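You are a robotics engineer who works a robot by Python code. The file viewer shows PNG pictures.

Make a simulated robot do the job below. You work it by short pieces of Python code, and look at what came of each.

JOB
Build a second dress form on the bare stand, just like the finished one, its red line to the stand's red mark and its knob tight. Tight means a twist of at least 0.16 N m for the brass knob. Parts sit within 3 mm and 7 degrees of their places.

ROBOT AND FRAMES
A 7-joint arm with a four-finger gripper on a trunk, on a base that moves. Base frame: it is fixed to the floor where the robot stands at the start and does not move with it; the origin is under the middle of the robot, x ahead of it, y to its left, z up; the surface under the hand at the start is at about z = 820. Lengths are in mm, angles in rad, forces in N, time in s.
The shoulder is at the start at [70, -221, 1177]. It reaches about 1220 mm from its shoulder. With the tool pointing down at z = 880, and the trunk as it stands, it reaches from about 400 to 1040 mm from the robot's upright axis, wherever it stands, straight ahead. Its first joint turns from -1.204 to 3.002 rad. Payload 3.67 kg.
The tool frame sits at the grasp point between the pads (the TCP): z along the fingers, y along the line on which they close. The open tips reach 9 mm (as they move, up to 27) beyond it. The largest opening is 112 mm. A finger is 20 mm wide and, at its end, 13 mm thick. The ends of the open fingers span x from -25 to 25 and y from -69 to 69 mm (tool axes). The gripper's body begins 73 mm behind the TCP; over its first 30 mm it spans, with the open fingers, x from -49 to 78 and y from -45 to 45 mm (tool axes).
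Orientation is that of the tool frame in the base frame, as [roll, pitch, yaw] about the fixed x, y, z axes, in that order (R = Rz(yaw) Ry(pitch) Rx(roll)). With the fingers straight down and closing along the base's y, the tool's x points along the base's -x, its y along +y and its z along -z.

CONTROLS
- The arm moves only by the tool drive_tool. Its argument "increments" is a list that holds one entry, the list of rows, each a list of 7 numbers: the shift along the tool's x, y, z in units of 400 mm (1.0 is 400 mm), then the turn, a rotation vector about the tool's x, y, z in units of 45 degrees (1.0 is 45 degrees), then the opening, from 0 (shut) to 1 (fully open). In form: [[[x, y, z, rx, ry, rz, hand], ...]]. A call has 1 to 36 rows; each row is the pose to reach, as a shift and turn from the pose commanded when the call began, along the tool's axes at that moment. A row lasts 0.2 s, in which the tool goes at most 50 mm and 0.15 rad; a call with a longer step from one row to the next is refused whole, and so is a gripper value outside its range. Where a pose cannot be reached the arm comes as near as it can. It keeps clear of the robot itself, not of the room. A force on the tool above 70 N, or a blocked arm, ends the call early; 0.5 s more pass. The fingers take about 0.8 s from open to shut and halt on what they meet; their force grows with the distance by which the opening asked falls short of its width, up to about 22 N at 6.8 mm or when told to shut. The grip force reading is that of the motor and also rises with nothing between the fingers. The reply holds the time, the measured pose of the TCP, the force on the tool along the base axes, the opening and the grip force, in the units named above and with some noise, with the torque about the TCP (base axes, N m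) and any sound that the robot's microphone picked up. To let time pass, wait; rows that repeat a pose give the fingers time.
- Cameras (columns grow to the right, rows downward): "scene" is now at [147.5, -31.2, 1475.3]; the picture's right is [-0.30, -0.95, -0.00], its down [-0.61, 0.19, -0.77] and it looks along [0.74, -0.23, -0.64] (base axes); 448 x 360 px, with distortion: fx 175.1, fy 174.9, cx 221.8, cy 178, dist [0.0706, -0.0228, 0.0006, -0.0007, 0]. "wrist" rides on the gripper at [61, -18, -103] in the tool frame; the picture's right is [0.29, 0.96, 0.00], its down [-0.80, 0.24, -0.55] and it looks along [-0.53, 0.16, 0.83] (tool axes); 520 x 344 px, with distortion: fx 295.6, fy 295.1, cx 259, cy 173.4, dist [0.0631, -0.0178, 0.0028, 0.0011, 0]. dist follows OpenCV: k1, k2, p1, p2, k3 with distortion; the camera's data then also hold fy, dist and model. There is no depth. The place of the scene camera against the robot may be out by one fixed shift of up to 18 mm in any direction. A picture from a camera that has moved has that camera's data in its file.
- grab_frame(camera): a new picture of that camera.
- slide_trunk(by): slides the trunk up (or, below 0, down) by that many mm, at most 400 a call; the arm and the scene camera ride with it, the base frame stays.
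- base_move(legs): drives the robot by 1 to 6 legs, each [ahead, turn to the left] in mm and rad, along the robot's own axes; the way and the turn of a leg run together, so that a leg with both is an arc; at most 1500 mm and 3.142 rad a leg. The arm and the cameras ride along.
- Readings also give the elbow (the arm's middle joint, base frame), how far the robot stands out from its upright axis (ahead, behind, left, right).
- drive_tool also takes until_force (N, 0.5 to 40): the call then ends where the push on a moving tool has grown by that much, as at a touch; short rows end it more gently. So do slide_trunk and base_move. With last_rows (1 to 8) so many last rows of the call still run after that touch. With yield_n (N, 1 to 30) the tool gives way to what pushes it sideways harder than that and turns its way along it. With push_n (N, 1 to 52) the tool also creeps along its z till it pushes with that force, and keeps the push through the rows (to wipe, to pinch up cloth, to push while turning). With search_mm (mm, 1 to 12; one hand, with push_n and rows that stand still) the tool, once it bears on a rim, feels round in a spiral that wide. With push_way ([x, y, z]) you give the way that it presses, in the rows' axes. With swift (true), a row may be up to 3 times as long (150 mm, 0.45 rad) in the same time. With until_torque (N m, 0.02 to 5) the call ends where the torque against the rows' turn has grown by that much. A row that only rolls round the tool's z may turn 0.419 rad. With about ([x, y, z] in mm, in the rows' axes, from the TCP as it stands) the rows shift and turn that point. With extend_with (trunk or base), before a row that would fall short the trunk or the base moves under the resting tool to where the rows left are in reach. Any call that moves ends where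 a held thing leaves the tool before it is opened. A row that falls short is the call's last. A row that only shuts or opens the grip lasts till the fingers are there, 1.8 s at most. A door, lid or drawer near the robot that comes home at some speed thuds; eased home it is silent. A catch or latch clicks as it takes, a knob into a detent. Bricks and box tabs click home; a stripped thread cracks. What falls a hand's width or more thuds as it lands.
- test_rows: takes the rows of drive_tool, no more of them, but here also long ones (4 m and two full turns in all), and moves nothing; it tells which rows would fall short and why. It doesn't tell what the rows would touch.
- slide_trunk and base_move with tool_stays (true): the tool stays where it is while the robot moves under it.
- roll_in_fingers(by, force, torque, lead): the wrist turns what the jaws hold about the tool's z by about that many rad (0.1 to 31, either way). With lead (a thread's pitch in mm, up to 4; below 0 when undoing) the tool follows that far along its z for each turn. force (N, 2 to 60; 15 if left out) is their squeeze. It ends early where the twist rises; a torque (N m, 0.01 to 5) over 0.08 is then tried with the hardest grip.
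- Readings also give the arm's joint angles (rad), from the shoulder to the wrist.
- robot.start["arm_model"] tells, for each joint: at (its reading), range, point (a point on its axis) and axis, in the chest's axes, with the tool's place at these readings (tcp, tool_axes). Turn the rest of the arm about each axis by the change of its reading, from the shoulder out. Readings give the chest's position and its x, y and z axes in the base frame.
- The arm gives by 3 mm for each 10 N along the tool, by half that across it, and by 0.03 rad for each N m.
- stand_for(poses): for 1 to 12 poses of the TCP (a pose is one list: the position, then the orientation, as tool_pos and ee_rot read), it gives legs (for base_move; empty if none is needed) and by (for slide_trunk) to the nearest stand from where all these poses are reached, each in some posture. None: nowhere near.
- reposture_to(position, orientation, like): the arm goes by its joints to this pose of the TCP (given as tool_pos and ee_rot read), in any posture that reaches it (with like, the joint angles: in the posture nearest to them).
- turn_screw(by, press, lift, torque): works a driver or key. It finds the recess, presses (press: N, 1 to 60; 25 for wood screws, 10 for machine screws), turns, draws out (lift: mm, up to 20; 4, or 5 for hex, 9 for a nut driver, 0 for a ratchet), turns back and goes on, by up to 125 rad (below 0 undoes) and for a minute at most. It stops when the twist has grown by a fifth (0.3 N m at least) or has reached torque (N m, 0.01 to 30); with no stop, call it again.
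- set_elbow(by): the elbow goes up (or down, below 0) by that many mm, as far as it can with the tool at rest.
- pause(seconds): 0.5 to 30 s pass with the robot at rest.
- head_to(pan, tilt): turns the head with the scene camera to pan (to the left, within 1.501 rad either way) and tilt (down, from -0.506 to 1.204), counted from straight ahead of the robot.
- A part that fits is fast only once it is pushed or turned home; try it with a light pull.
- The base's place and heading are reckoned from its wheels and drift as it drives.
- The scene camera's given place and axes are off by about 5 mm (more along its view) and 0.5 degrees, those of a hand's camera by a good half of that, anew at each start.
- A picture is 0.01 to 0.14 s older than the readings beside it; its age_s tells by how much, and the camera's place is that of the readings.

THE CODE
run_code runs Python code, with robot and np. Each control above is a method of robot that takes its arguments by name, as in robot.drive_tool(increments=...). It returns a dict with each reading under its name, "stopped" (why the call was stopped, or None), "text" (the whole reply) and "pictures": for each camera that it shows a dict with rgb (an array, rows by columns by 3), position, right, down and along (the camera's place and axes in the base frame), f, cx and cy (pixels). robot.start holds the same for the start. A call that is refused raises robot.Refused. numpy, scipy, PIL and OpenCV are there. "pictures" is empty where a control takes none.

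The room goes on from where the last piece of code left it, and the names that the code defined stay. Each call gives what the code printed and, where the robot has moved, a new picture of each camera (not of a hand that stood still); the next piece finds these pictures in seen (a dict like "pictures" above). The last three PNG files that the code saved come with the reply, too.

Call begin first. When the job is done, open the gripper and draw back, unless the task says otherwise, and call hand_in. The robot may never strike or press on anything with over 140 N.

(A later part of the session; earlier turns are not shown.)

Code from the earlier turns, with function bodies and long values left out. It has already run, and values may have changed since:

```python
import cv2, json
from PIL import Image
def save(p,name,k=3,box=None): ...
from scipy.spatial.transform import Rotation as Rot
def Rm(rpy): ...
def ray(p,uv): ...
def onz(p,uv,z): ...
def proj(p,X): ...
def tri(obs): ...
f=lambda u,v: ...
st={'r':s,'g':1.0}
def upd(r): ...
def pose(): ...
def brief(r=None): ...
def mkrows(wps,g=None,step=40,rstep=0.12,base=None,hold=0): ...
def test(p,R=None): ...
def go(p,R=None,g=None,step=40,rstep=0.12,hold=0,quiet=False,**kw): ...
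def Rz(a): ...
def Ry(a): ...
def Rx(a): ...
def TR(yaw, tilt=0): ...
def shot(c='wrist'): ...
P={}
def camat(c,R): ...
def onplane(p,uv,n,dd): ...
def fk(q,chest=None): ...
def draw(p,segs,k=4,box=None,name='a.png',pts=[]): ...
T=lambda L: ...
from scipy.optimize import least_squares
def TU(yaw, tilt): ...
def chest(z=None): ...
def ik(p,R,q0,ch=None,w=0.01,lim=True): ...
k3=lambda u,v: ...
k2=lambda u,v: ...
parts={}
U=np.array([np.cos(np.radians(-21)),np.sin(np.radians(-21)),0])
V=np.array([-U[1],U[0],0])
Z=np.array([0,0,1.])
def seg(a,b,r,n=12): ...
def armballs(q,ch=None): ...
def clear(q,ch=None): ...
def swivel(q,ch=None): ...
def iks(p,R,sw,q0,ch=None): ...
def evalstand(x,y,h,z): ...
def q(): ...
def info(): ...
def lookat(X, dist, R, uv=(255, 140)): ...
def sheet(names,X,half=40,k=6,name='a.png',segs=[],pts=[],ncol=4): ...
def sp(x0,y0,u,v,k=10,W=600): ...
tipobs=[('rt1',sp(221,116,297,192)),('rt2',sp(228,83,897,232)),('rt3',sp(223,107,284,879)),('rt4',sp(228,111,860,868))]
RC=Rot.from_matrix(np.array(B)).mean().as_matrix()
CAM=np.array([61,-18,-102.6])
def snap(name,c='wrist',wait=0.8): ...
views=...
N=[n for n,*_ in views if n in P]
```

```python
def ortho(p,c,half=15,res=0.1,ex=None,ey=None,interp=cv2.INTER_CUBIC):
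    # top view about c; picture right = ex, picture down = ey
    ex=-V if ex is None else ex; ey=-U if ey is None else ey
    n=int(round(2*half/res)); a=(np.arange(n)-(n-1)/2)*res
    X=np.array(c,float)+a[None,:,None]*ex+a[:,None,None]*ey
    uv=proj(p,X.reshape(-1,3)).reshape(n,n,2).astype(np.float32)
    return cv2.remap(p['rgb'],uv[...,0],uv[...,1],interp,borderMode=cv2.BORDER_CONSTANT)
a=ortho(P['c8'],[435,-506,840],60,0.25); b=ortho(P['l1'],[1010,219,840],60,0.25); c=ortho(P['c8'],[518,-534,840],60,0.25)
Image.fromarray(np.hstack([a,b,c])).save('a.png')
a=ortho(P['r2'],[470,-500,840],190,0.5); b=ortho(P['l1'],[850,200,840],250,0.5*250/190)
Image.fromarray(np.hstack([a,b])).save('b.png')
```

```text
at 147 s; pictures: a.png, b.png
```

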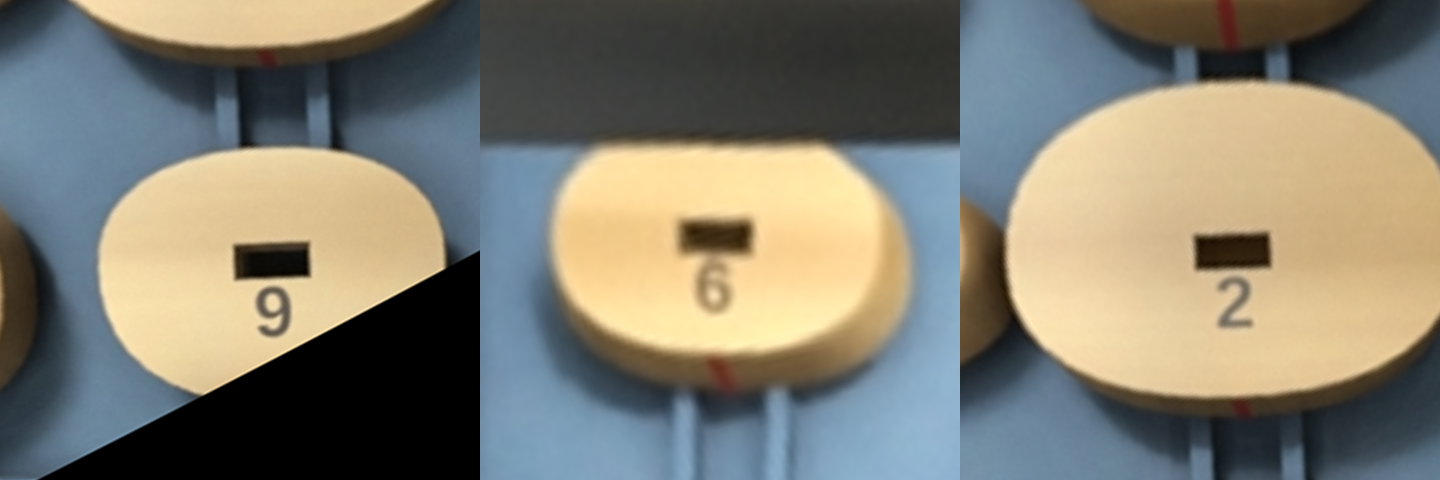

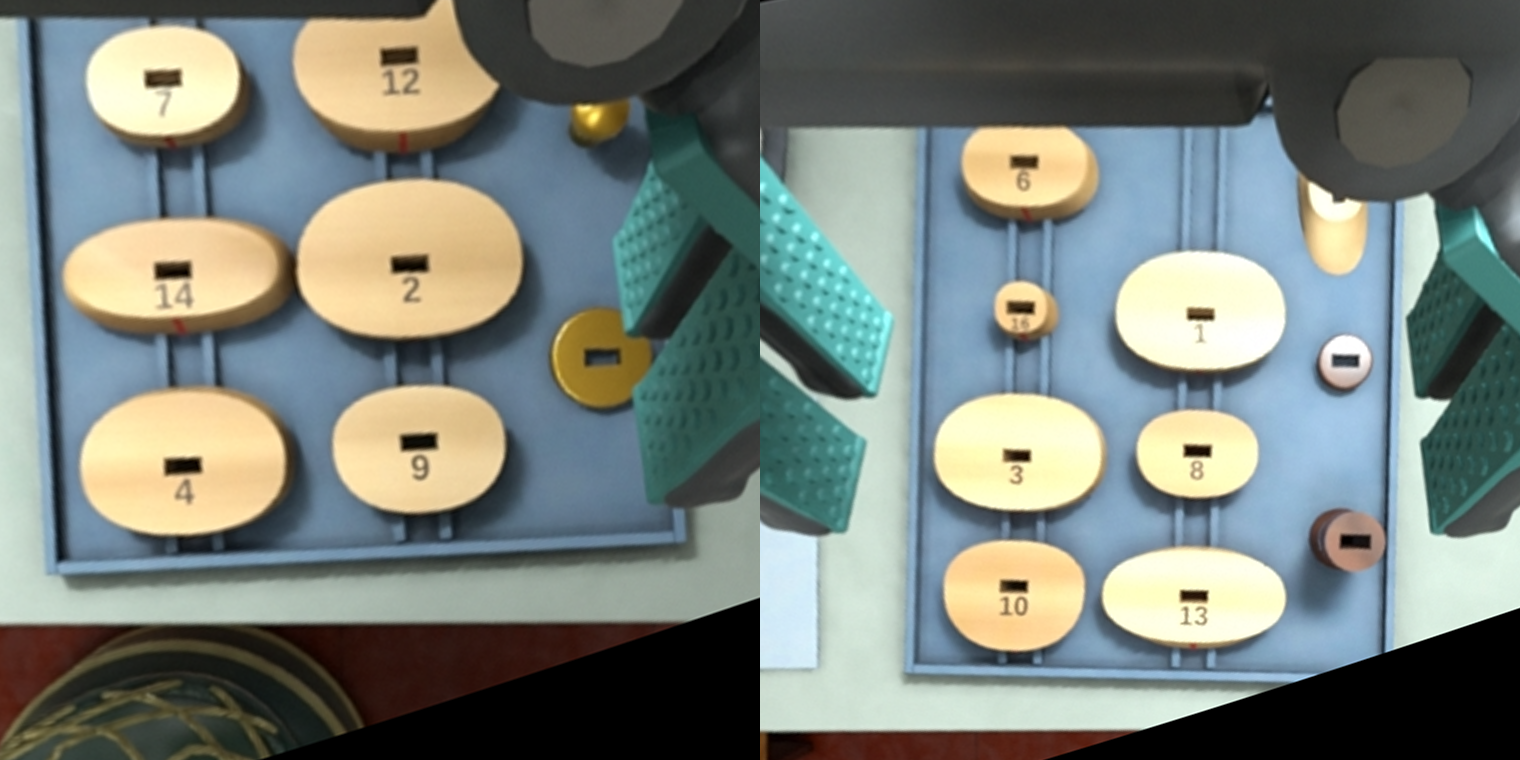

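```python
parts[6],parts[9]=parts[9],parts[6]
from scipy.ndimage import map_coordinates, gaussian_filter
from scipy.optimize import minimize
def dirv(a): return np.array([np.cos(np.radians(a)),np.sin(np.radians(a)),0])
def findslot(p,c,ang,search=7,L=18.6,Wd=8.8,ex=None,ey=None,sign=1,chan=0,free=True,dang=(-6,-3,0,3,6)):
    # slot with long axis along heading ang, in the plane through c; returns centre, angle, length, width, contrast
    if ex is None: ex=dirv(ang); ey=dirv(ang-90)
    res=0.2; half=search+16
    im=ortho(p,c,half,res,ex,ey).astype(np.float32); g=im[...,chan] if chan is not None else im.mean(2); n=g.shape[0]
    g=gaussian_filter(g,1.0)
    ts=np.linspace(-0.8,0.8,15); tw=np.linspace(-0.6,0.6,7)
    def sides(x,d):
        cx,cy,a,l,w=x; ca,sa=np.cos(np.radians(a)),np.sin(np.radians(a)); out=[]
        for (px,py,nx,ny) in [(ts*l/2,w/2+0*ts,0,1),(ts*l/2,-w/2+0*ts,0,-1),(l/2+0*tw,tw*w/2,1,0),(-l/2+0*tw,tw*w/2,-1,0)]:
            v=[]
            for sgn in (1,-1):
                X=px+sgn*d*nx;Y=py+sgn*d*ny
                v.append(map_coordinates(g,[(cy+sa*X+ca*Y)/res+(n-1)/2,(cx+ca*X-sa*Y)/res+(n-1)/2],order=1).mean())
            out.append(sign*(v[0]-v[1]))
        return np.array(out)
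    best=(-1e9,)
    for a in dang:
        k=np.zeros((141,141),np.float32)
        for (l,w,val) in ((L+3,Wd+3,1),(L-0.6,Wd-0.6,2)):
            cv2.fillConvexPoly(k,np.round(cv2.boxPoints(((70,70),(l/res,w/res),a))).astype(np.int32),val)
        kk=(k==1)/np.sum(k==1)-(k==2)/np.sum(k==2)
        m=cv2.matchTemplate(g,(sign*kk).astype(np.float32),cv2.TM_CCORR); j=np.unravel_index(m.argmax(),m.shape)
        if m.max()>best[0]: best=(m.max(),(j[1]+70-(n-1)/2)*res,(j[0]+70-(n-1)/2)*res,a)
    x=np.array([*best[1:],L,Wd])
    for d in (1.0,0.55):
        if free: x=minimize(lambda x:-sides(x,d).sum(),x,method='Nelder-Mead',options=dict(xatol=0.01,fatol=0.01,initial_simplex=x+np.vstack([np.zeros(5),np.diag([.3,.3,2,.5,.5])]))).x
        else: x[:3]=minimize(lambda y:-sides([*y,L,Wd],d).sum(),x[:3],method='Nelder-Mead',options=dict(xatol=0.01,fatol=0.01,initial_simplex=x[:3]+np.vstack([np.zeros(3),np.diag([.3,.3,2])]))).x
    C=np.array(c,float)+x[0]*ex+x[1]*ey
    return dict(c=C,ang=ang-x[2],L=x[3],W=x[4],con=sides(x,1.2).min(),x=x,im=im,res=res)
def showslot(o):
    im=np.ascontiguousarray(o['im'].astype(np.uint8));n=im.shape[0];x=o['x'];res=o['res']
    im=cv2.resize(im,None,fx=2,fy=2,interpolation=cv2.INTER_CUBIC)
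    b=cv2.boxPoints(((x[0]/res*2+n-.5,x[1]/res*2+n-.5),(x[3]/res*2,x[4]/res*2),x[2]))
    cv2.polylines(im,[np.round(b*16).astype(np.int32)],True,(0,255,0),1,cv2.LINE_AA,4); return im
# gripper mask for the open hand
MASK=np.zeros((344,520),np.uint8)
cv2.fillPoly(MASK,[np.array([(0,70),(85,42),(132,52),(130,170),(105,215),(150,222),(175,258),(380,295),(340,220),(368,170),(398,132),(450,165),(520,205),(520,344),(0,344)])],1)
def visible(p,c,ang=69):
    X=[np.array(c)+a*12*dirv(ang)+b*7*dirv(ang-90) for a in(-1,1) for b in(-1,1)]
    if np.any((np.array(X)-p['position'])@p['along']<50): return False
    uv=np.round(proj(p,np.array(X))).astype(int)
    return bool(np.all((uv[:,0]>1)&(uv[:,0]<518)&(uv[:,1]>1)&(uv[:,1]<342)) and not MASK[uv[:,1],uv[:,0]].any())
RN=[9,4,2,14,12,7,5,11]
est={n:np.array([*parts[n][:2],840.]) for n in RN}
est.update({2:np.array([518.9,-533.9,840]),14:np.array([558.9,-421.4,840]),7:np.array([649.7,-452,840]),4:np.array([465.5,-390.6,840])})
obs=[]
for i in range(1,12):
    p=P[f'c{i}']
    for n in RN:
        if visible(p,est[n]):
            o=findslot(p,est[n],70,search=9)
            if o['con']>40 and abs(o['L']-18.6)<2 and abs(o['W']-8.8)<1.5: obs.append((f'c{i}',n,proj(p,o['c']))); print(i,n,o['c'][:2],round(o['ang'],1),round(o['L'],1),round(o['W'],1),round(o['con']))
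```

```text
1 2 [ 506.41 -535.99] 71.5 18.5 8.5 137
1 14 [ 547.61 -423.84] 71.8 18.4 8.4 165
1 12 [ 605.32 -569.44] 70.9 18.6 8.4 153
1 7 [ 638.92 -455.13] 70.7 18.2 8.3 160
1 11 [ 734.25 -487.57] 71.2 18.4 8.3 158
2 4 [ 456.81 -392.6 ] 71.2 18.7 8.7 130
2 2 [ 509.12 -536.22] 71.8 18.7 8.6 121
2 14 [ 550.06 -424.33] 71.1 18.6 8.4 187
2 7 [ 640.99 -455.29] 71.3 18.5 8.5 179
3 7 [ 639.31 -453.07] 71.1 18.8 8.7 147
3 5 [ 690.32 -597.16] 71.9 19.0 8.7 83
3 11 [ 735.59 -485.97] 71.1 18.7 8.5 181
4 2 [ 505.55 -539.35] 71.8 18.7 8.7 79
4 14 [ 546.98 -427.17] 71.1 18.8 8.7 121
4 12 [ 604.69 -572.95] 71.6 18.7 8.6 102
4 7 [ 638.58 -458.31] 71.5 18.7 8.5 163
4 11 [ 734.38 -490.84] 71.5 18.7 8.6 163
5 2 [ 509.15 -537.09] 71.5 18.7 8.3 119
5 14 [ 550.61 -424.71] 71.6 18.8 8.3 182
5 12 [ 608.2  -570.75] 71.3 18.7 8.4 118
5 7 [ 642.23 -455.99] 70.9 18.8 8.5 175
5 5 [ 692.72 -599.44] 71.8 18.7 8.5 122
6 9 [ 422.31 -511.69] 71.5 18.7 8.6 140
6 2 [ 507.43 -540.61] 71.2 18.7 8.6 133
6 14 [ 548.8  -428.31] 71.3 18.7 8.6 190
6 7 [ 640.24 -459.52] 71.1 18.6 8.4 176
7 2 [ 509.16 -540.61] 71.5 18.7 8.6 116
7 14 [ 550.56 -428.33] 71.5 18.7 8.6 164
7 12 [ 608.14 -574.24] 71.4 18.7 8.5 114
8 9 [ 427.34 -511.57] 71.2 18.8 8.7 163
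8 4 [ 460.11 -396.35] 71.8 18.5 8.6 202
8 2 [ 512.37 -540.6 ] 71.2 18.8 8.5 159
8 12 [ 611.77 -574.46] 72.0 18.6 8.2 121
8 7 [ 645.61 -459.46] 71.3 18.4 8.1 138
9 14 [ 550.94 -428.09] 71.7 18.6 8.7 135
9 12 [ 608.19 -572.95] 71.8 18.6 8.3 115
9 7 [ 641.9  -458.99] 71.5 18.4 8.2 193
9 5 [ 692.3  -601.56] 71.4 18.7 8.5 129
9 11 [ 737.23 -491.43] 71.0 18.5 8.4 169
10 9 [ 427.5  -507.11] 71.5 19.0 8.8 105
10 2 [ 512.34 -536.14] 71.0 18.7 8.8 123
10 14 [ 553.91 -424.17] 71.2 18.4 8.4 123
10 12 [ 611.41 -570.18] 71.0 18.6 8.5 155
10 7 [ 645.6  -455.42] 70.5 18.7 8.4 174
11 9 [ 428.33 -511.05] 71.2 18.9 8.8 189
11 2 [ 513.79 -540.27] 71.0 18.8 8.7 177
11 12 [ 613.74 -574.35] 71.5 18.8 8.3 132
at 147 s; pictures: none, as the robot has not moved
```

```python
tipobs+= [('rt5',sp(206,144,267,299)),('rt6',sp(202,153,864,288))]
allobs=obs+[(n,'tip',np.array(uv)) for n,uv in tipobs]
keys=RN+['tip']; est['tip']=np.array([654.4,-169.7,1162])
def camR(p): 
    M=np.c_[p['right'],p['down'],p['along']]; u,_,vt=np.linalg.svd(M); return u@vt
def corr(p,d,mode=0):
    if mode==0: Rc=camR(p); c=np.array(p['position'])
    else: Rc=p['tR']@RC; c=p['tp']+p['tR']@CAM
    o=dict(p); Rn=Rc@Rot.from_rotvec(d[3:6]/1000).as_matrix(); o['position']=c+Rc@d[:3]; o['right'],o['down'],o['along']=Rn.T
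    return o
def BA(allobs,mode=0):
    names=sorted(set(n for n,_,_ in allobs))
    def f(x):
        d=x[:6];X=x[6:].reshape(-1,3); C={n:corr(P[n],d,mode) for n in names}
        return np.r_[np.concatenate([proj(C[n],X[keys.index(k)])-uv for n,k,uv in allobs]),d[:3]/10,d[3:]/20]
    r=least_squares(f,np.r_[np.zeros(6),np.concatenate([est[k] for k in keys])],loss='soft_l1')
    res=r.fun[:-6].reshape(-1,2); print('mode',mode,'delta',r.x[:6],'rms',np.sqrt((res**2).mean()))
    return r.x[:6],r.x[6:].reshape(-1,3),res
d1,X1,res1=BA(allobs,1)
DEL,X0,res0=BA(allobs,0)
for k,x in zip(keys,X0): print(k,x)
for n in sorted(set(n for n,_,_ in allobs)): print(n,res0[[o[0]==n for o in allobs]].mean(0),res0[[o[0]==n for o in allobs]].std(0))
L=[p for p in P.values() if 'tp' in p and p['f']>200]
print(np.mean([p['tR'].T@(p['position']-p['tp']) for p in L],0),np.std([p['tR'].T@(p['position']-p['tp']) for p in L],0),len(L))
Rs=Rot.from_matrix([p['tR'].T@camR(p) for p in L]); print(np.round(Rs.mean().as_matrix(),4),(Rs*Rs.mean().inv()).as_rotvec().std(0)*1000)
```

```text
mode 1 delta [ 2.33  1.06 -5.01  1.19  1.04  5.81] rms 0.7443500331369145
mode 0 delta [ 0.13  0.23 -4.25 -0.44 10.99 -7.49] rms 0.743623574501274
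9 [ 424.97 -510.28  846.01]
4 [ 457.56 -391.92  839.87]
2 [ 509.84 -538.02  846.13]
14 [ 549.78 -426.76  846.63]
12 [ 608.21 -570.6   846.41]
7 [ 640.4  -456.99  847.52]
5 [ 689.65 -597.06  853.16]
11 [ 736.08 -487.96  846.17]
tip [ 653.92 -168.27 1161.66]
c1 [ 0.34 -0.27] [0.42 0.09]
c10 [ 0.4  -0.87] [0.15 0.2 ]
c11 [-0.03 -0.15] [0.1  0.11]
c2 [-0.35  0.66] [0.25 0.44]
c3 [-0.01  0.25] [0.28 0.26]
c4 [0.24 0.46] [0.34 0.37]
c5 [-1.25  0.04] [0.58 0.25]
c6 [ 0.11 -1.76] [0.19 0.32]
c7 [-0.8   0.23] [0.12 0.22]
c8 [-0.25  0.64] [0.28 0.37]
c9 [0.5 0.6] [0.47 0.14]
rt1 [0.31 1.68] [0. 0.]
rt2 [ 0.01 -0.36] [0. 0.]
rt3 [-1.2  -2.23] [0. 0.]
rt4 [ 1.   -0.74] [0. 0.]
rt5 [ 0.09 -0.89] [0. 0.]
rt6 [ 0.76 -0.15] [0. 0.]
[  61.01  -18.25 -102.59] [1.   0.82 0.93] 17
[[ 0.29 -0.8  -0.53]
 [ 0.96  0.24  0.16]
 [-0.   -0.55  0.83]] [1.61 1.44 0.84]
at 147 s; pictures: none, as the robot has not moved
```

```python
RC=Rs.mean().as_matrix(); CAM=np.array([61.0,-18.2,-102.7])
def fused(p):
    # tool pose from both readings
    R2=camR(p)@RC.T; t2=p['position']-R2@CAM
    R=Rot.from_matrix([R2,p['tR']]).mean().as_matrix()
    return (t2+p['tp'])/2,R
def camfrom(p,t,R,d=None):
    d=DEL if d is None else d
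    o=dict(p); Rc=R@RC; o['position']=t+R@CAM+Rc@d[:3]; o['right'],o['down'],o['along']=(Rc@Rot.from_rotvec(d[3:6]/1000).as_matrix()).T
    return o
def BA2(allobs,samez=True):
    names=sorted(set(n for n,_,_ in allobs)); F={n:fused(P[n]) for n in names}; nk=len(keys)
    grp={n:([keys.index(k) for m,k,_ in allobs if m==n],np.array([uv for m,k,uv in allobs if m==n])) for n in names}
    def f(x):
        d=x[:6];X=x[6:6+3*nk].reshape(-1,3);E=x[6+3*nk:].reshape(-1,6); out=[]
        for i,n in enumerate(names):
            t,R=F[n]; c=camfrom(P[n],t+E[i,:3],Rot.from_rotvec(E[i,3:]/1000).as_matrix()@R,d)
            out.append(((proj(c,X[grp[n][0]])-grp[n][1])/0.25).ravel())
        zs=np.array([X[i,2] for i,k in enumerate(keys) if isinstance(k,int)])
        return np.r_[np.concatenate(out),(E[:,:3]/0.5).ravel(),(E[:,3:]/1.0).ravel(),d[:3]/3,d[3:]/6,(zs-zs.mean())/(0.1 if samez else 100)]
    r=least_squares(f,np.r_[np.zeros(6),np.concatenate([est[k] for k in keys]),np.zeros(6*len(names))],x_scale='jac',xtol=1e-12)
    res=r.fun[:2*len(allobs)]*0.25; cov=np.linalg.inv(r.jac.T@r.jac)
    print('delta',r.x[:6],'sd',np.sqrt(np.diag(cov)[:6]),'rms',np.sqrt((res**2).mean()),'chi2',2*r.cost,len(r.fun)-len(r.x))
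    E=r.x[6+3*nk:].reshape(-1,6); X=r.x[6:6+3*nk].reshape(-1,3)
    return r.x[:6],X,dict(zip(names,E))
d,X,E=BA2(allobs,False); print(X)
DEL,X,E=BA2(allobs,True); print(X)
for n in E: print(n,E[n],(P[n]['tp']-fused(P[n])[0]))
```

```text
delta [ 1.66  0.05 -4.24 -0.87  4.42 -3.63] sd [0.35 0.47 0.87 1.78 1.41 2.11] rms 0.05789983281714511 chi2 39.407681229930716 87
[[ 425.66 -509.55  846.87]
 [ 457.68 -395.34  846.51]
 [ 509.81 -537.79  846.83]
 [ 550.3  -426.63  846.82]
 [ 607.98 -570.77  846.84]
 [ 641.02 -457.1   846.96]
 [ 691.79 -598.93  846.77]
 [ 736.21 -488.97  846.9 ]
 [ 654.26 -168.43 1161.45]]
delta [ 1.69  0.08 -4.23 -0.76  4.28 -3.65] sd [0.32 0.39 0.86 1.42 1.26 2.06] rms 0.057193574476066926 chi2 39.70683704954028 87
[[ 425.68 -509.55  846.86]
 [ 457.64 -395.55  846.86]
 [ 509.8  -537.79  846.86]
 [ 550.29 -426.64  846.85]
 [ 607.97 -570.77  846.86]
 [ 641.04 -457.09  846.87]
 [ 691.76 -598.91  846.86]
 [ 736.23 -488.97  846.86]
 [ 654.26 -168.43 1161.46]]
c1 [ 0.13  0.11 -0.17  0.05 -0.09  0.17] [ 0.76 -0.02  0.32]
c10 [-0.31  0.12  0.2   0.15  0.13  0.54] [-0.24 -0.49 -0.35]
c11 [ 0.28 -0.16  0.32  0.02 -0.13 -0.26] [ 0.16  0.6  -0.52]
c2 [-0.2  -0.84  0.43 -0.1  -0.02 -0.65] [-0.34  0.38  0.31]
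c3 [ 0.28 -0.86 -0.51 -0.41 -0.13 -0.2 ] [0.07 0.07 0.34]
c4 [ 0.04 -0.21 -0.04 -0.13 -0.01 -0.21] [ 0.42 -0.51  0.29]
c5 [-0.46  0.97 -0.01  0.52  0.19  0.45] [ 0.26 -0.15 -0.61]
c6 [ 0.16  0.36 -0.35  0.14  0.11  0.09] [ 0.51  1.27 -0.21]
c7 [-0.16  0.03 -0.07  0.03  0.06 -0.2 ] [ 0.1  -0.55  0.17]
c8 [ 0.22  0.08 -0.2  -0.15 -0.06  0.15] [1.02 0.02 0.53]
c9 [0.02 0.4  0.4  0.26 0.   0.09] [ 0.4  -0.42  1.03]
rt1 [ 0.13  0.1   0.74  0.18 -0.05 -0.02] [0.02 0.01 0.14]
rt2 [ 0.09 -0.33 -0.27 -0.11  0.04 -0.08] [ 0.01 -0.51  0.39]
rt3 [-1.06 -0.04 -0.52 -0.    0.29 -0.02] [ 0.25 -1.19 -0.1 ]
rt4 [-0.14  0.29 -0.16  0.08  0.04 -0.01] [0.5  0.21 0.43]
rt5 [ 0.52  0.18  0.11  0.08 -0.24 -0.  ] [ 0.11 -0.07  0.5 ]
rt6 [ 0.47 -0.2   0.09 -0.05 -0.12 -0.01] [-0.03 -0.12 -0.7 ]
at 147 s; pictures: none, as the robot has not moved
```

```python
for k,x in zip(keys,X): est[k]=x
RAW={n:p for n,p in P.items()}
def cal(p,e=np.zeros(6)):
    t,R=fused(p); t=t+e[:3]; R=Rot.from_rotvec(e[3:]/1000).as_matrix()@R
    o=camfrom(p,t,R); o['T']=t;o['R']=R; return o
for n,p in RAW.items():
    if 'tp' in p and p['f']>200: P[n]=cal(p,E.get(n,np.zeros(6)))
    elif p['f']>200 and n[0]=='f':
        R2=camR(p)@RC.T; t2=p['position']-R2@CAM; P[n]=camfrom(p,t2,R2)
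def snap(name='_',c='wrist',wait=0.8):
    if wait: upd(robot.pause(seconds=wait))
    p=dict(shot(c)); p['tp'],p['tR']=pose(); p['open']=st['r']['opening']; p['q']=q(); p['chest']=chest(); RAW[name]=p
    if c=='wrist': p=cal(p)
    P[name]=p; return p
TIP=est['tip'].copy()
def rect(c,ang,L,W): return [np.array(c)+a*L/2*dirv(ang)+b*W/2*dirv(ang+90) for a,b in [(1,1),(1,-1),(-1,-1),(-1,1),(1,1)]]
def circ(c,r,n=40): return [np.array(c)+r*dirv(a) for a in np.linspace(0,360,n)]
def rodmodel(ang=29,L=16,W=7,z1=1149.5,z2=1142,zb=836,l1=12,w1=5):
    c=lambda z:np.array([TIP[0],TIP[1],z]); a=rect(c(z1),ang,l1,w1);b=rect(c(z2),ang,L,W);d=rect(c(zb),ang,L,W)
    return [a,b,d,circ(TIP,2)]+[[a[i],b[i],d[i]] for i in range(4)]
sheet(['rt1','rt2','rt3','rt4','rt5','rt6'],TIP-[0,0,12],half=25,k=10,segs=rodmodel(),ncol=3)
sheet(['f2','f3','rt3','rt4','rt5','rt6'],[TIP[0],TIP[1],836],half=50,k=5,segs=rodmodel()+[circ([TIP[0],TIP[1],830],68)],ncol=3,name='b.png')
```

```text
at 147 s; pictures: a.png, b.png
```

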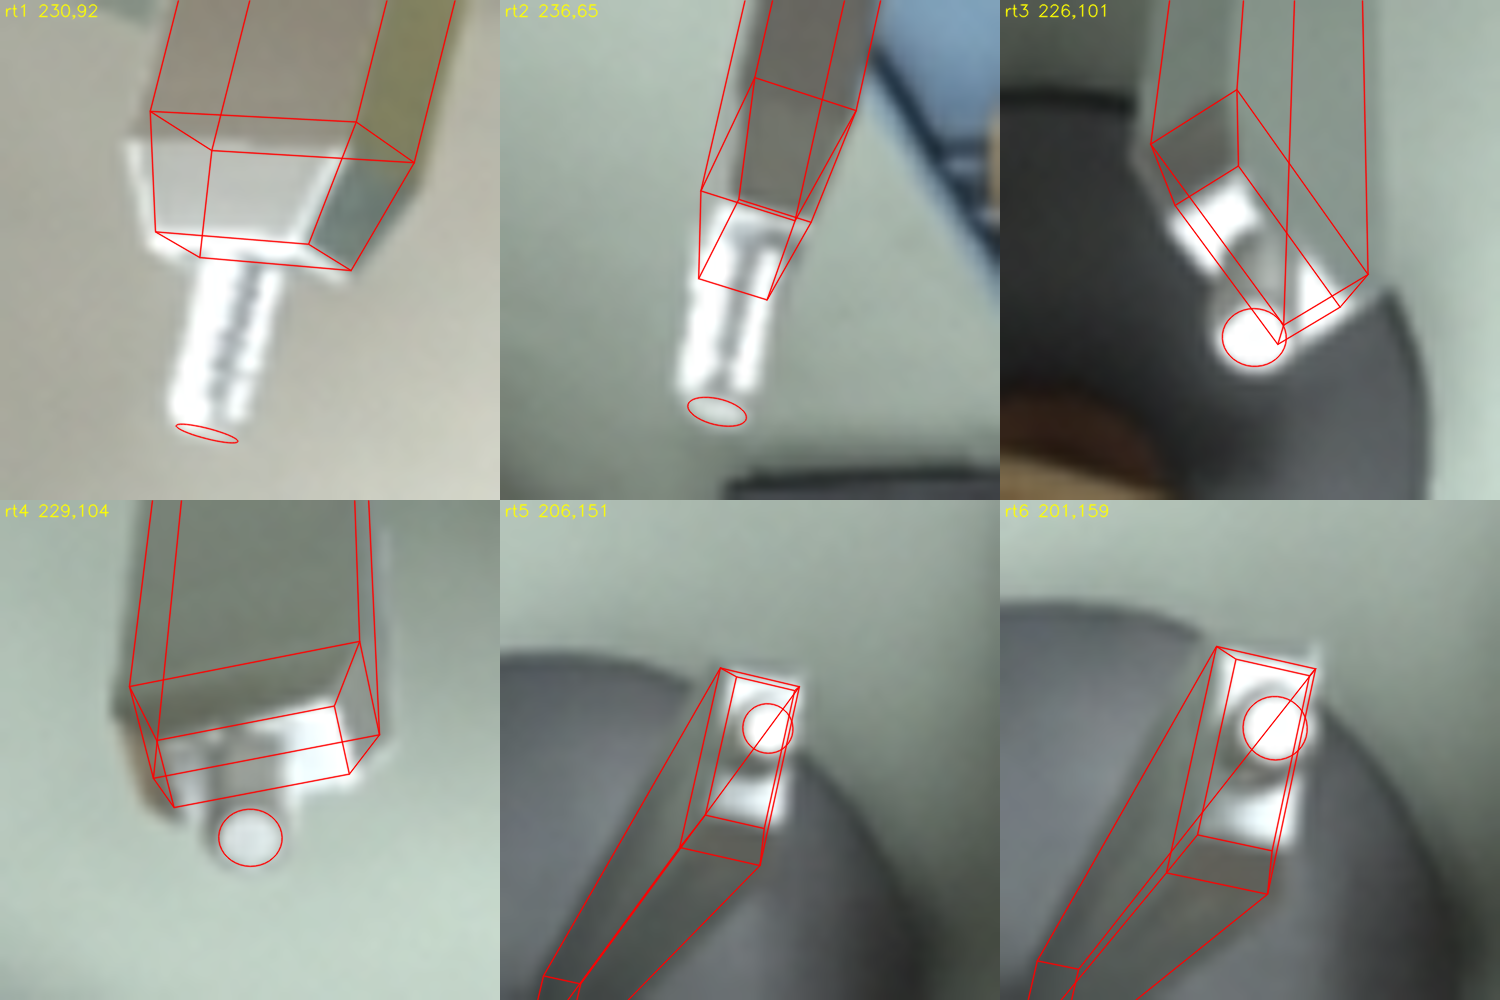

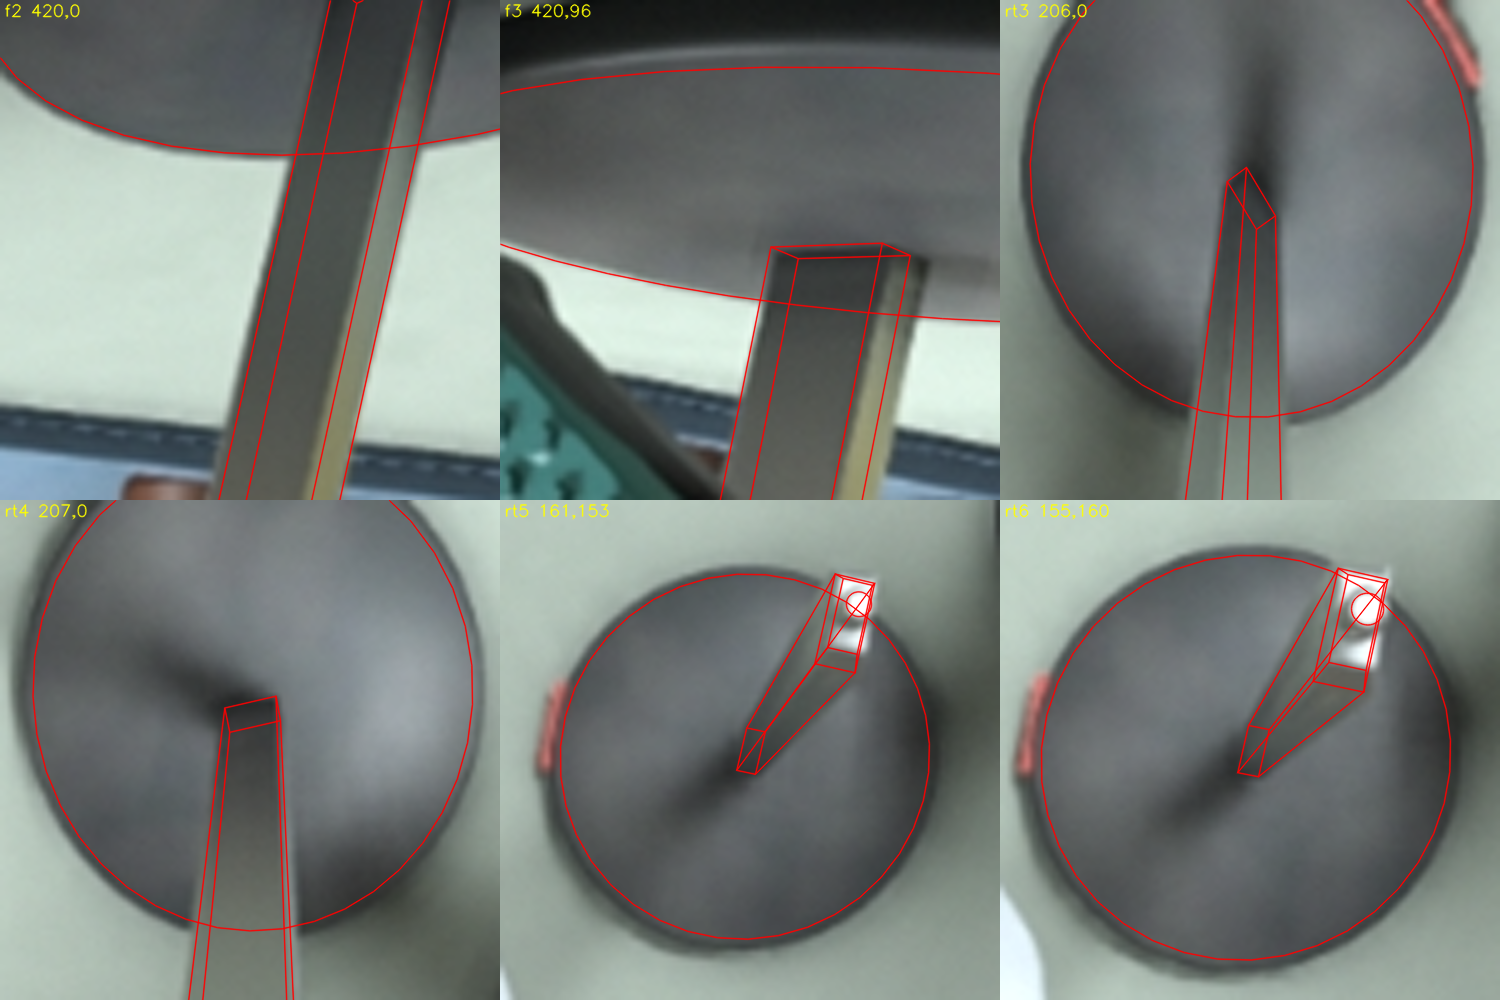

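```python
ims=[]
for n in ['rt3','rt5','rt6']:
    im=ortho(P[n],[TIP[0],TIP[1],828],90,0.3,np.array([1.,0,0]),np.array([0,-1.,0])); f=im.astype(float); m=(f[...,0]-f[...,1])>40
    m[:, 330:]=0; m[300:]=0
    yy,xx=np.nonzero(m); a=np.degrees(np.arctan2(-(yy-299.5),xx-299.5)); rr=np.hypot(xx-299.5,yy-299.5)*0.3; k=(rr>60)&(rr<80); print(n,a[k].mean(),np.percentile(a[k],[2,98]),rr[k].mean())
    ims.append(im)
Image.fromarray(np.hstack(ims)).save('a.png')
# finished form: side view straightened on the upright plane through its axis
print(tri([(P['f1'],k3(1559-848,1031-555)),(P['rt6'],(461,49))]))
def side(p,c,hw,z0,z1,res=0.25):
    d=np.array([c[0],c[1],0])-p['position'];d[2]=0;d/=np.linalg.norm(d);ex=np.cross(d,Z)
    a=np.arange(-hw,hw,res);b=np.arange(z1,z0,-res)
    Xs=np.array([c[0],c[1],0])+a[None,:,None]*ex+b[:,None,None]*Z
    uv=proj(p,Xs.reshape(-1,3)).reshape(len(b),len(a),2).astype(np.float32)
    im=cv2.remap(p['rgb'],uv[...,0],uv[...,1],cv2.INTER_CUBIC)
    for z in range(int(np.ceil(z0/10)*10),int(z1),10):
        y=int((z1-z)/res); cv2.line(im,(0,y),(12,y),(255,0,0),1); cv2.putText(im,str(z),(14,y+4),0,0.4,(255,0,0),1,cv2.LINE_AA)
    cv2.line(im,(len(a)//2,0),(len(a)//2,len(b)),(0,255,255),1)
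    return im
FINc=tri([(P['f1'],k3(1559-848,1031-555)),(P['rt6'],(461,49))])[0]
Image.fromarray(np.hstack([side(P[n],FINc,75,810,1200,0.33) for n in ['f1','f2','f3']])).save('b.png')
```

```text
rt3 119.70160235141134 [110.12 130.  ] 72.17720643962411
rt5 123.03963944494232 [111.69 134.67] 72.29364113127814
rt6 122.51926854783743 [110.72 134.83] 72.35438784076923
(array([ 840.09, -231.88, 1176.69]), [array([-0.1,  0. ]), array([-0.2,  0.1])])
at 147 s; pictures: a.png, b.png
```

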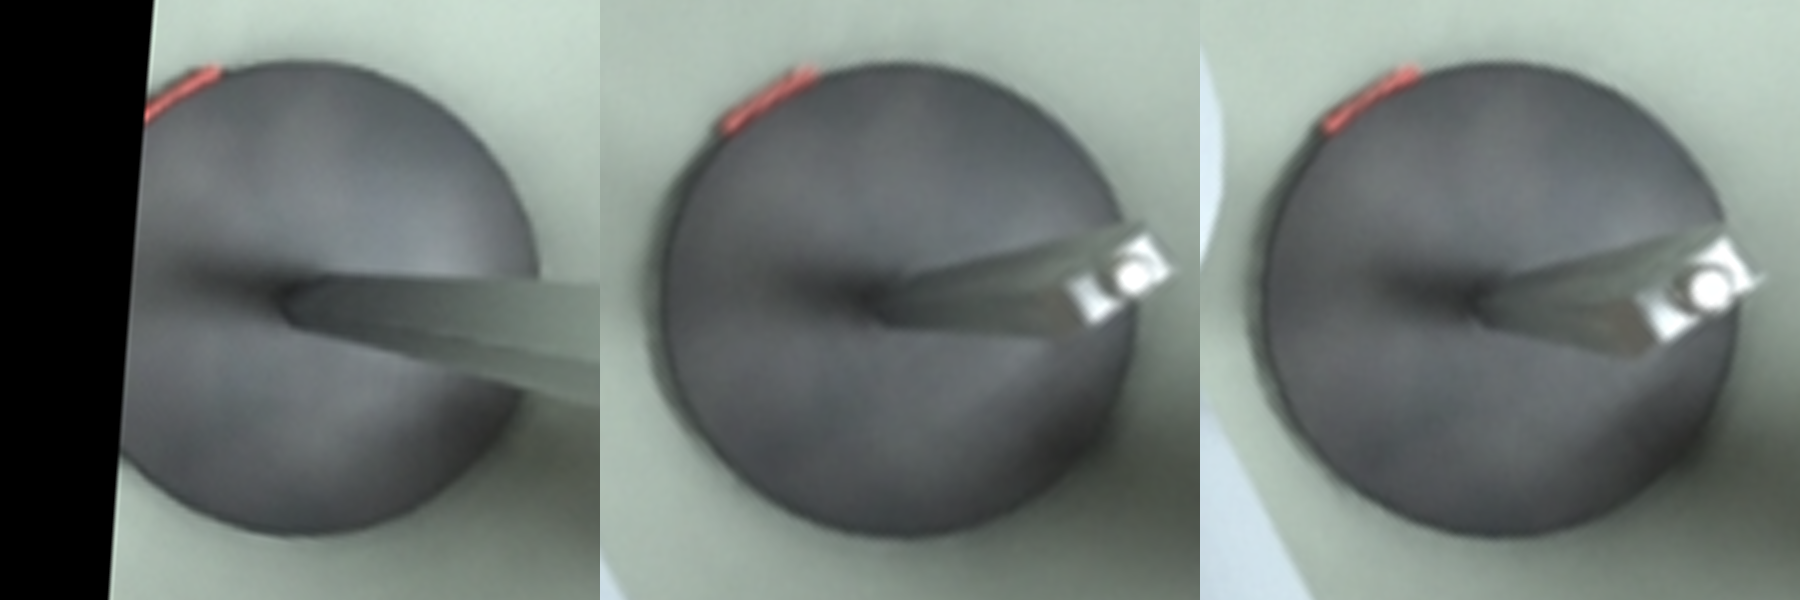

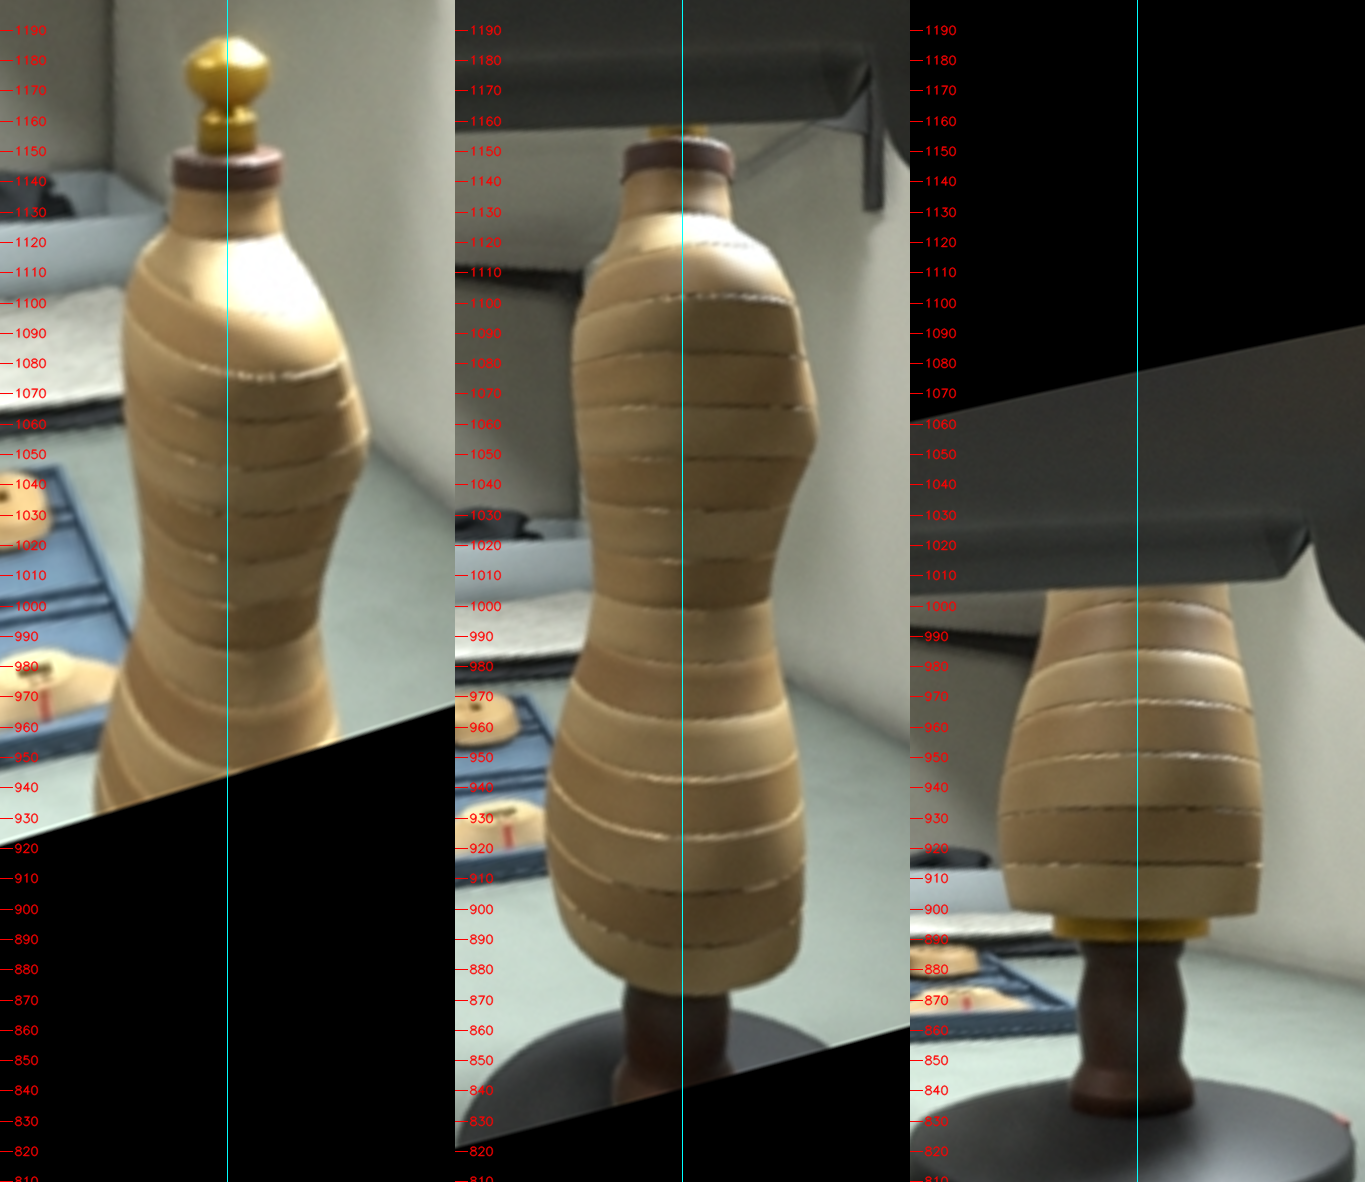

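```python
RANG=32.6
r=go([480,-480,1000],TU(100,20),step=30,quiet=True); info()
def grip(w,n=3,**kw):
    st['g']=float(np.clip(w/112,0,1)); return upd(robot.drive_tool(increments=[[[0,0,0,0,0,0,st['g']]]*n],**kw))
ims=[]
for w in (112,85,60,35):
    grip(w); p=snap(f'o{w}',wait=0.5); print(w,p['open']); ims.append(p['rgb'])
grip(112)
save(np.vstack([np.hstack(ims[:2]),np.hstack(ims[2:])]),'a.png',2)
```

```text
swivel 26 clear [335. 344. 751. 222.] elbow [237.0, -505.1, 1616.9] chest z 1385.6
112 112.0
85 84.7
60 60.0
35 34.9
at 156 s; pictures: scene, wrist
```

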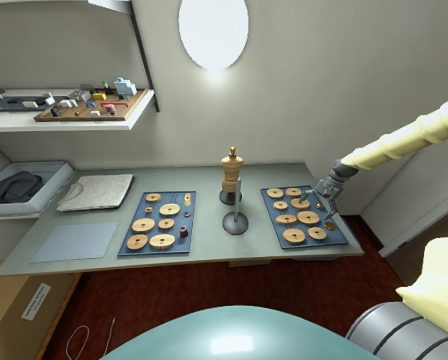

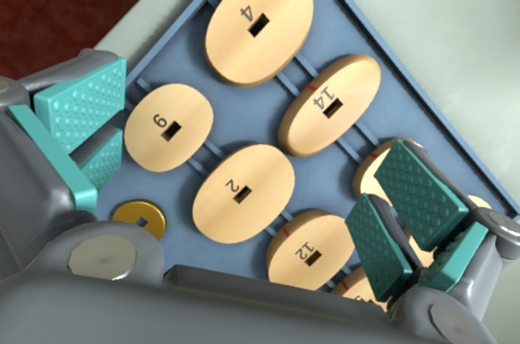

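```python
def toolcam(p): return camfrom(p,np.zeros(3),np.eye(3))
ims=[]
for w in (112,85,60,35):
    p=toolcam(P[f'o{w}']); im=ortho(p,[0,P[f'o{w}']['open']/2,0],40,0.2,np.array([1.,0,0]),np.array([0,0,1.]))
    for v in range(-30,40,10):
        k=int(200+v/0.2); cv2.line(im,(k,0),(k,400),(255,0,0),1); cv2.line(im,(0,k),(400,k),(255,0,0),1); cv2.putText(im,str(v),(k+2,12),0,0.4,(255,255,0)); cv2.putText(im,str(v),(2,k-2),0,0.4,(255,255,0))
    ims.append(im)
Image.fromarray(np.hstack(ims)).save('a.png')
save(np.hstack([P['o85']['rgb'],P['o35']['rgb']]),'b.png',1.5)
```

```text
at 156 s; pictures: a.png, b.png
```

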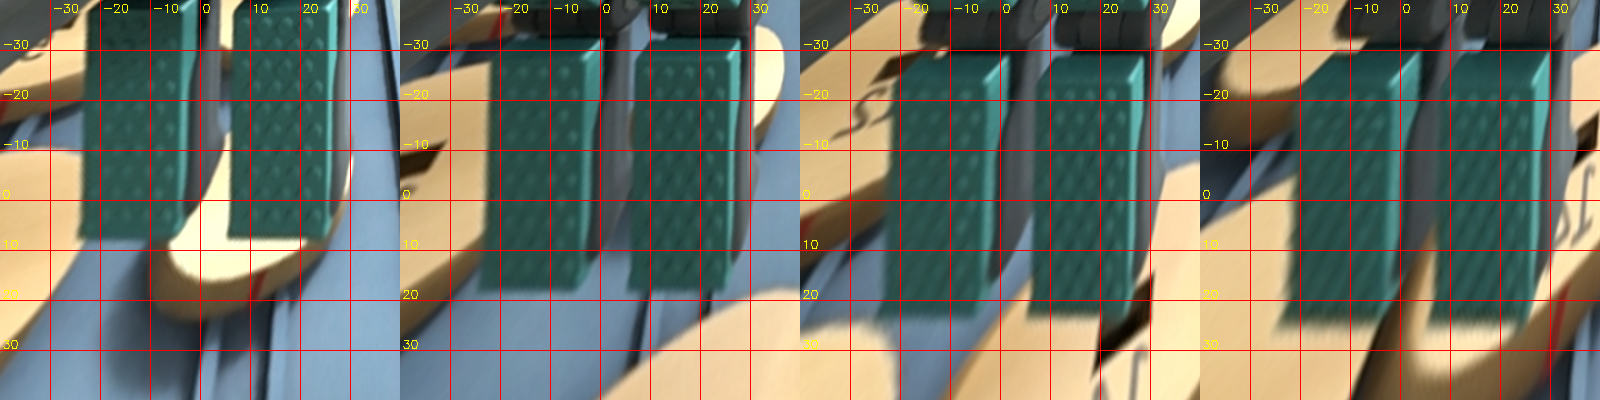

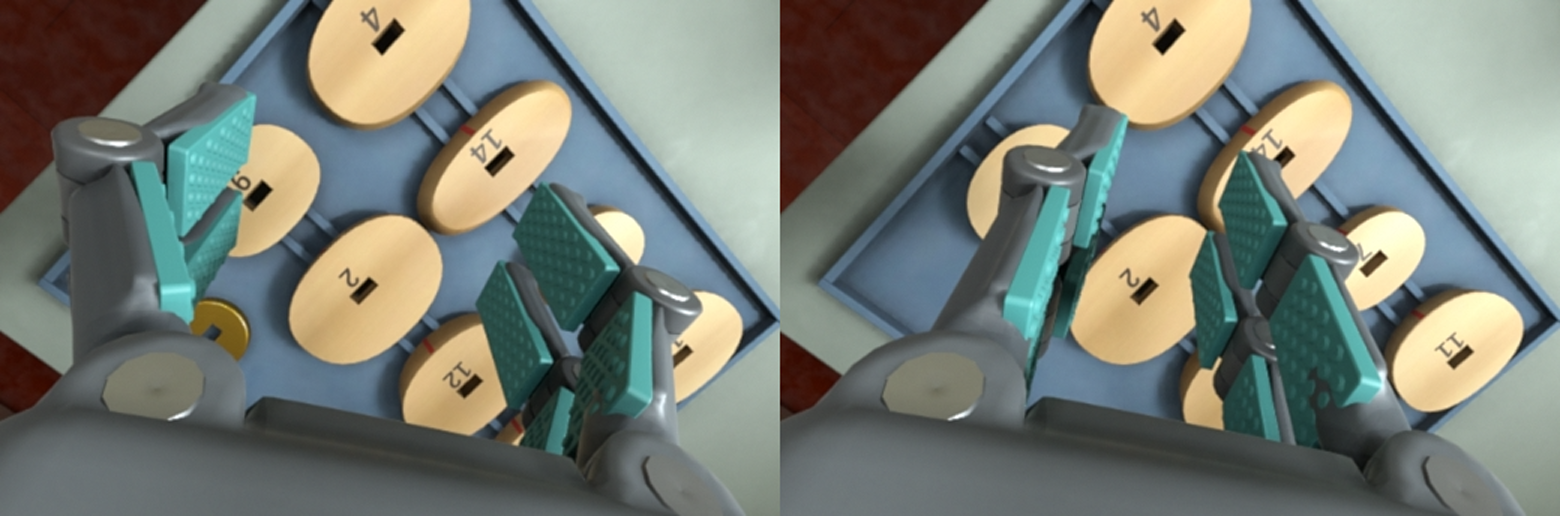

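```python
ROD=TIP[:2].copy(); FIN=FINc[:2].copy()
def tipz(w): return 27-60+np.sqrt(3600-(w/2-13)**2)
stack={'top':838,'r':12}
def cylc(X,r,c,rad,top):
    dh=np.maximum(np.linalg.norm(X[:,:2]-c,axis=1)-rad,0);dz=np.maximum(X[:,2]-top,0);return (np.hypot(dh,dz)-r).min()
def envclear(X,r):
    sh=(np.linalg.norm(np.c_[np.maximum(750-X@U,0),np.maximum(475-X@V,0),np.maximum(1315-X[:,2],0)],axis=1)-r).min()
    return np.array([min(cylc(X,r,ROD,10,1165),cylc(X,r,ROD,stack['r'],stack['top'])),cylc(X,r,FIN,62,1190),sh])
def clear(q_,ch=None):
    B=armballs(q_,ch);X=np.array([b[0] for b in B]);r=np.array([b[1] for b in B])
    return np.r_[envclear(X,r),(X[:,2]-r).min()-850].round()
HB=np.array([[0,y,z,36] for y in(-22,22) for z in(-100,-125)]+[[66,-20,-116,22]]+[[x,y,z,16] for x in(-15,15) for y in(-62,62) for z in(0,-25,-45)]+[[-35,0,-105,25]],float)
def handclear(p,R,load=0):
    X=HB[:,:3]@R.T+p; r=HB[:,3]
    if load: X=np.vstack([X,p-[0,0,15]]); r=np.r_[r,load]
    return envclear(X,r).round()
class Unsafe(Exception): pass
def mv(p,R=None,chunk=130,step=30,minarm=15,minhand=12,load=0,verbose=False):
    p=np.array(p,float); R=pose()[1] if R is None else R; worst=np.full(4,1e4)
    for it in range(30):
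        p0,R0=pose(); rv=Rot.from_matrix(R0.T@R).as_rotvec()
        n=int(max(1,np.ceil(np.linalg.norm(p-p0)/chunk),np.ceil(np.linalg.norm(rv)/0.7)))
        for k in np.linspace(0,1,16)[1:]:
            hc=handclear(p0+(p-p0)*k,R0@Rot.from_rotvec(rv*k).as_matrix(),load)
            if hc[0]<minhand or hc[1:].min()<12: raise Unsafe(f'hand {hc} at {p0+(p-p0)*k}')
        p1=p0+(p-p0)/n;R1=R0@Rot.from_rotvec(rv/n).as_matrix()
        qn,e=ik(p1,R1,q()); c=clear(qn)
        if c.min()<minarm: raise Unsafe(f'arm {c} at {p1} swivel {swivel(qn):.0f}')
        rows=mkrows([(p1,R1)],step=step); tx=robot.test_rows(increments=[rows])['text']
        if 'every row' not in tx: raise Unsafe(tx)
        r=upd(robot.drive_tool(increments=[rows])); worst=np.minimum(worst,clear(q()))
        if verbose: print(pose()[0],q(),round(swivel(q())),clear(q()),c)
        if r['stopped']: print(r['text']); raise Unsafe(r['stopped'])
        if n==1: break
    print('at',pose()[0],'q',q(),'sw',round(swivel(q())),'worst',worst,'chest',r['chest position'][2])
    return r
mv([540,-330,1250],TU(45,40))
mv([600,40,1260],TU(40,45),verbose=True)
```

```text
at [ 541.5 -330.2 1250.2] q [ 2.96  0.56 -0.51  2.22  0.65 -0.55  1.  ] sw 22 worst [287. 321. 641. 309.] chest 1385.9
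[ 561.1 -208.6 1252.8] [ 2.95  0.59 -0.26  2.38  0.8  -0.29  1.02] 29 [214. 283. 534. 458.] [214. 283. 534. 458.]
[ 580.   -83.8 1256.9] [2.81 0.72 0.14 2.47 0.93 0.08 1.07] 42 [187. 277. 434. 459.] [187. 277. 435. 458.]
[ 601.9   41.  1259.5] [2.46 0.74 0.66 2.49 0.84 0.46 1.34] 53 [217. 309. 349. 458.] [218. 309. 349. 459.]
at [ 601.9   41.  1259.5] q [2.46 0.74 0.66 2.49 0.84 0.46 1.34] sw 53 worst [187. 277. 349. 458.] chest 1386.6
at 166 s; pictures: scene, wrist
```

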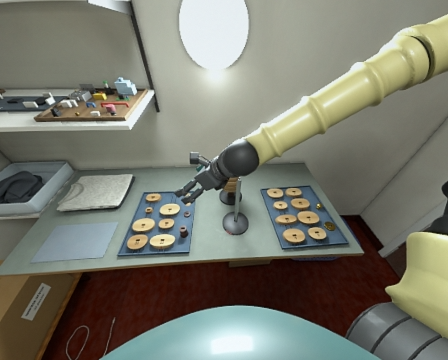

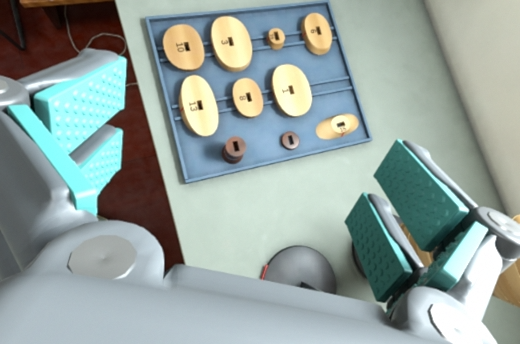

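```python
snap('L0')
mv([670,150,1130],TU(45,45),verbose=True)
qq,e=iks(*pose(),0,q()); print(qq,e,fk(qq)[2][3],st['r']['elbow'])
r=upd(robot.set_elbow(by=150)); print(r['text']); info()
```

```text
[ 633.7   96.2 1193.8] [2.19 0.64 0.8  2.4  0.67 0.53 1.43] 56 [195. 287. 292. 394.] [194. 285. 292. 393.]
[ 671.2  149.7 1130.3] [2.   0.53 0.87 2.27 0.56 0.56 1.46] 58 [180. 270. 247. 330.] [179. 269. 249. 329.]
at [ 671.2  149.7 1130.3] q [2.   0.53 0.87 2.27 0.56 0.56 1.46] sw 58 worst [180. 270. 247. 330.] chest 1386.1
[ 2.4  -0.05  0.35  2.27 -0.52  0.54  3.  ] 0.005332223035021649 [ 465.37  -68.22 1746.81] [487.0, -352.7, 1558.0]
t: 170.7
tool_pos: [671.5, 148.4, 1131.3]
ee_rot: [3.14, -0.783, 0.784]
wrist_force: [0.0, -0.3, 0.0]
moment: [0.02, -0.02, 0.02]
opening: 111.4
finger_force: 0.1
joint angles: [2.293, 0.185, 0.51, 2.265, -0.138, 0.449, 2.447]
elbow: [480.3, -193.4, 1703.5]
trunk travel left (down, up): [-835.0, 5.0]
robot x, y, heading: [52.3, 170.1, -0.132]
stands out: [689.0, 280.0, 300.0, 386.0]
chest position: [50.1, 167.3, 1386.5]
chest axes: [[0.991, -0.1339, -0.0003], [0.1339, 0.991, 0.0006], [0.0002, -0.0007, 1.0]]
head pan, tilt: [-0.3, 0.749]
stops so far: 1
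swivel 29 clear [191. 282. 247. 330.] elbow [480.3, -193.4, 1703.5] chest z 1386.5
at 171 s; pictures: scene, wrist
```

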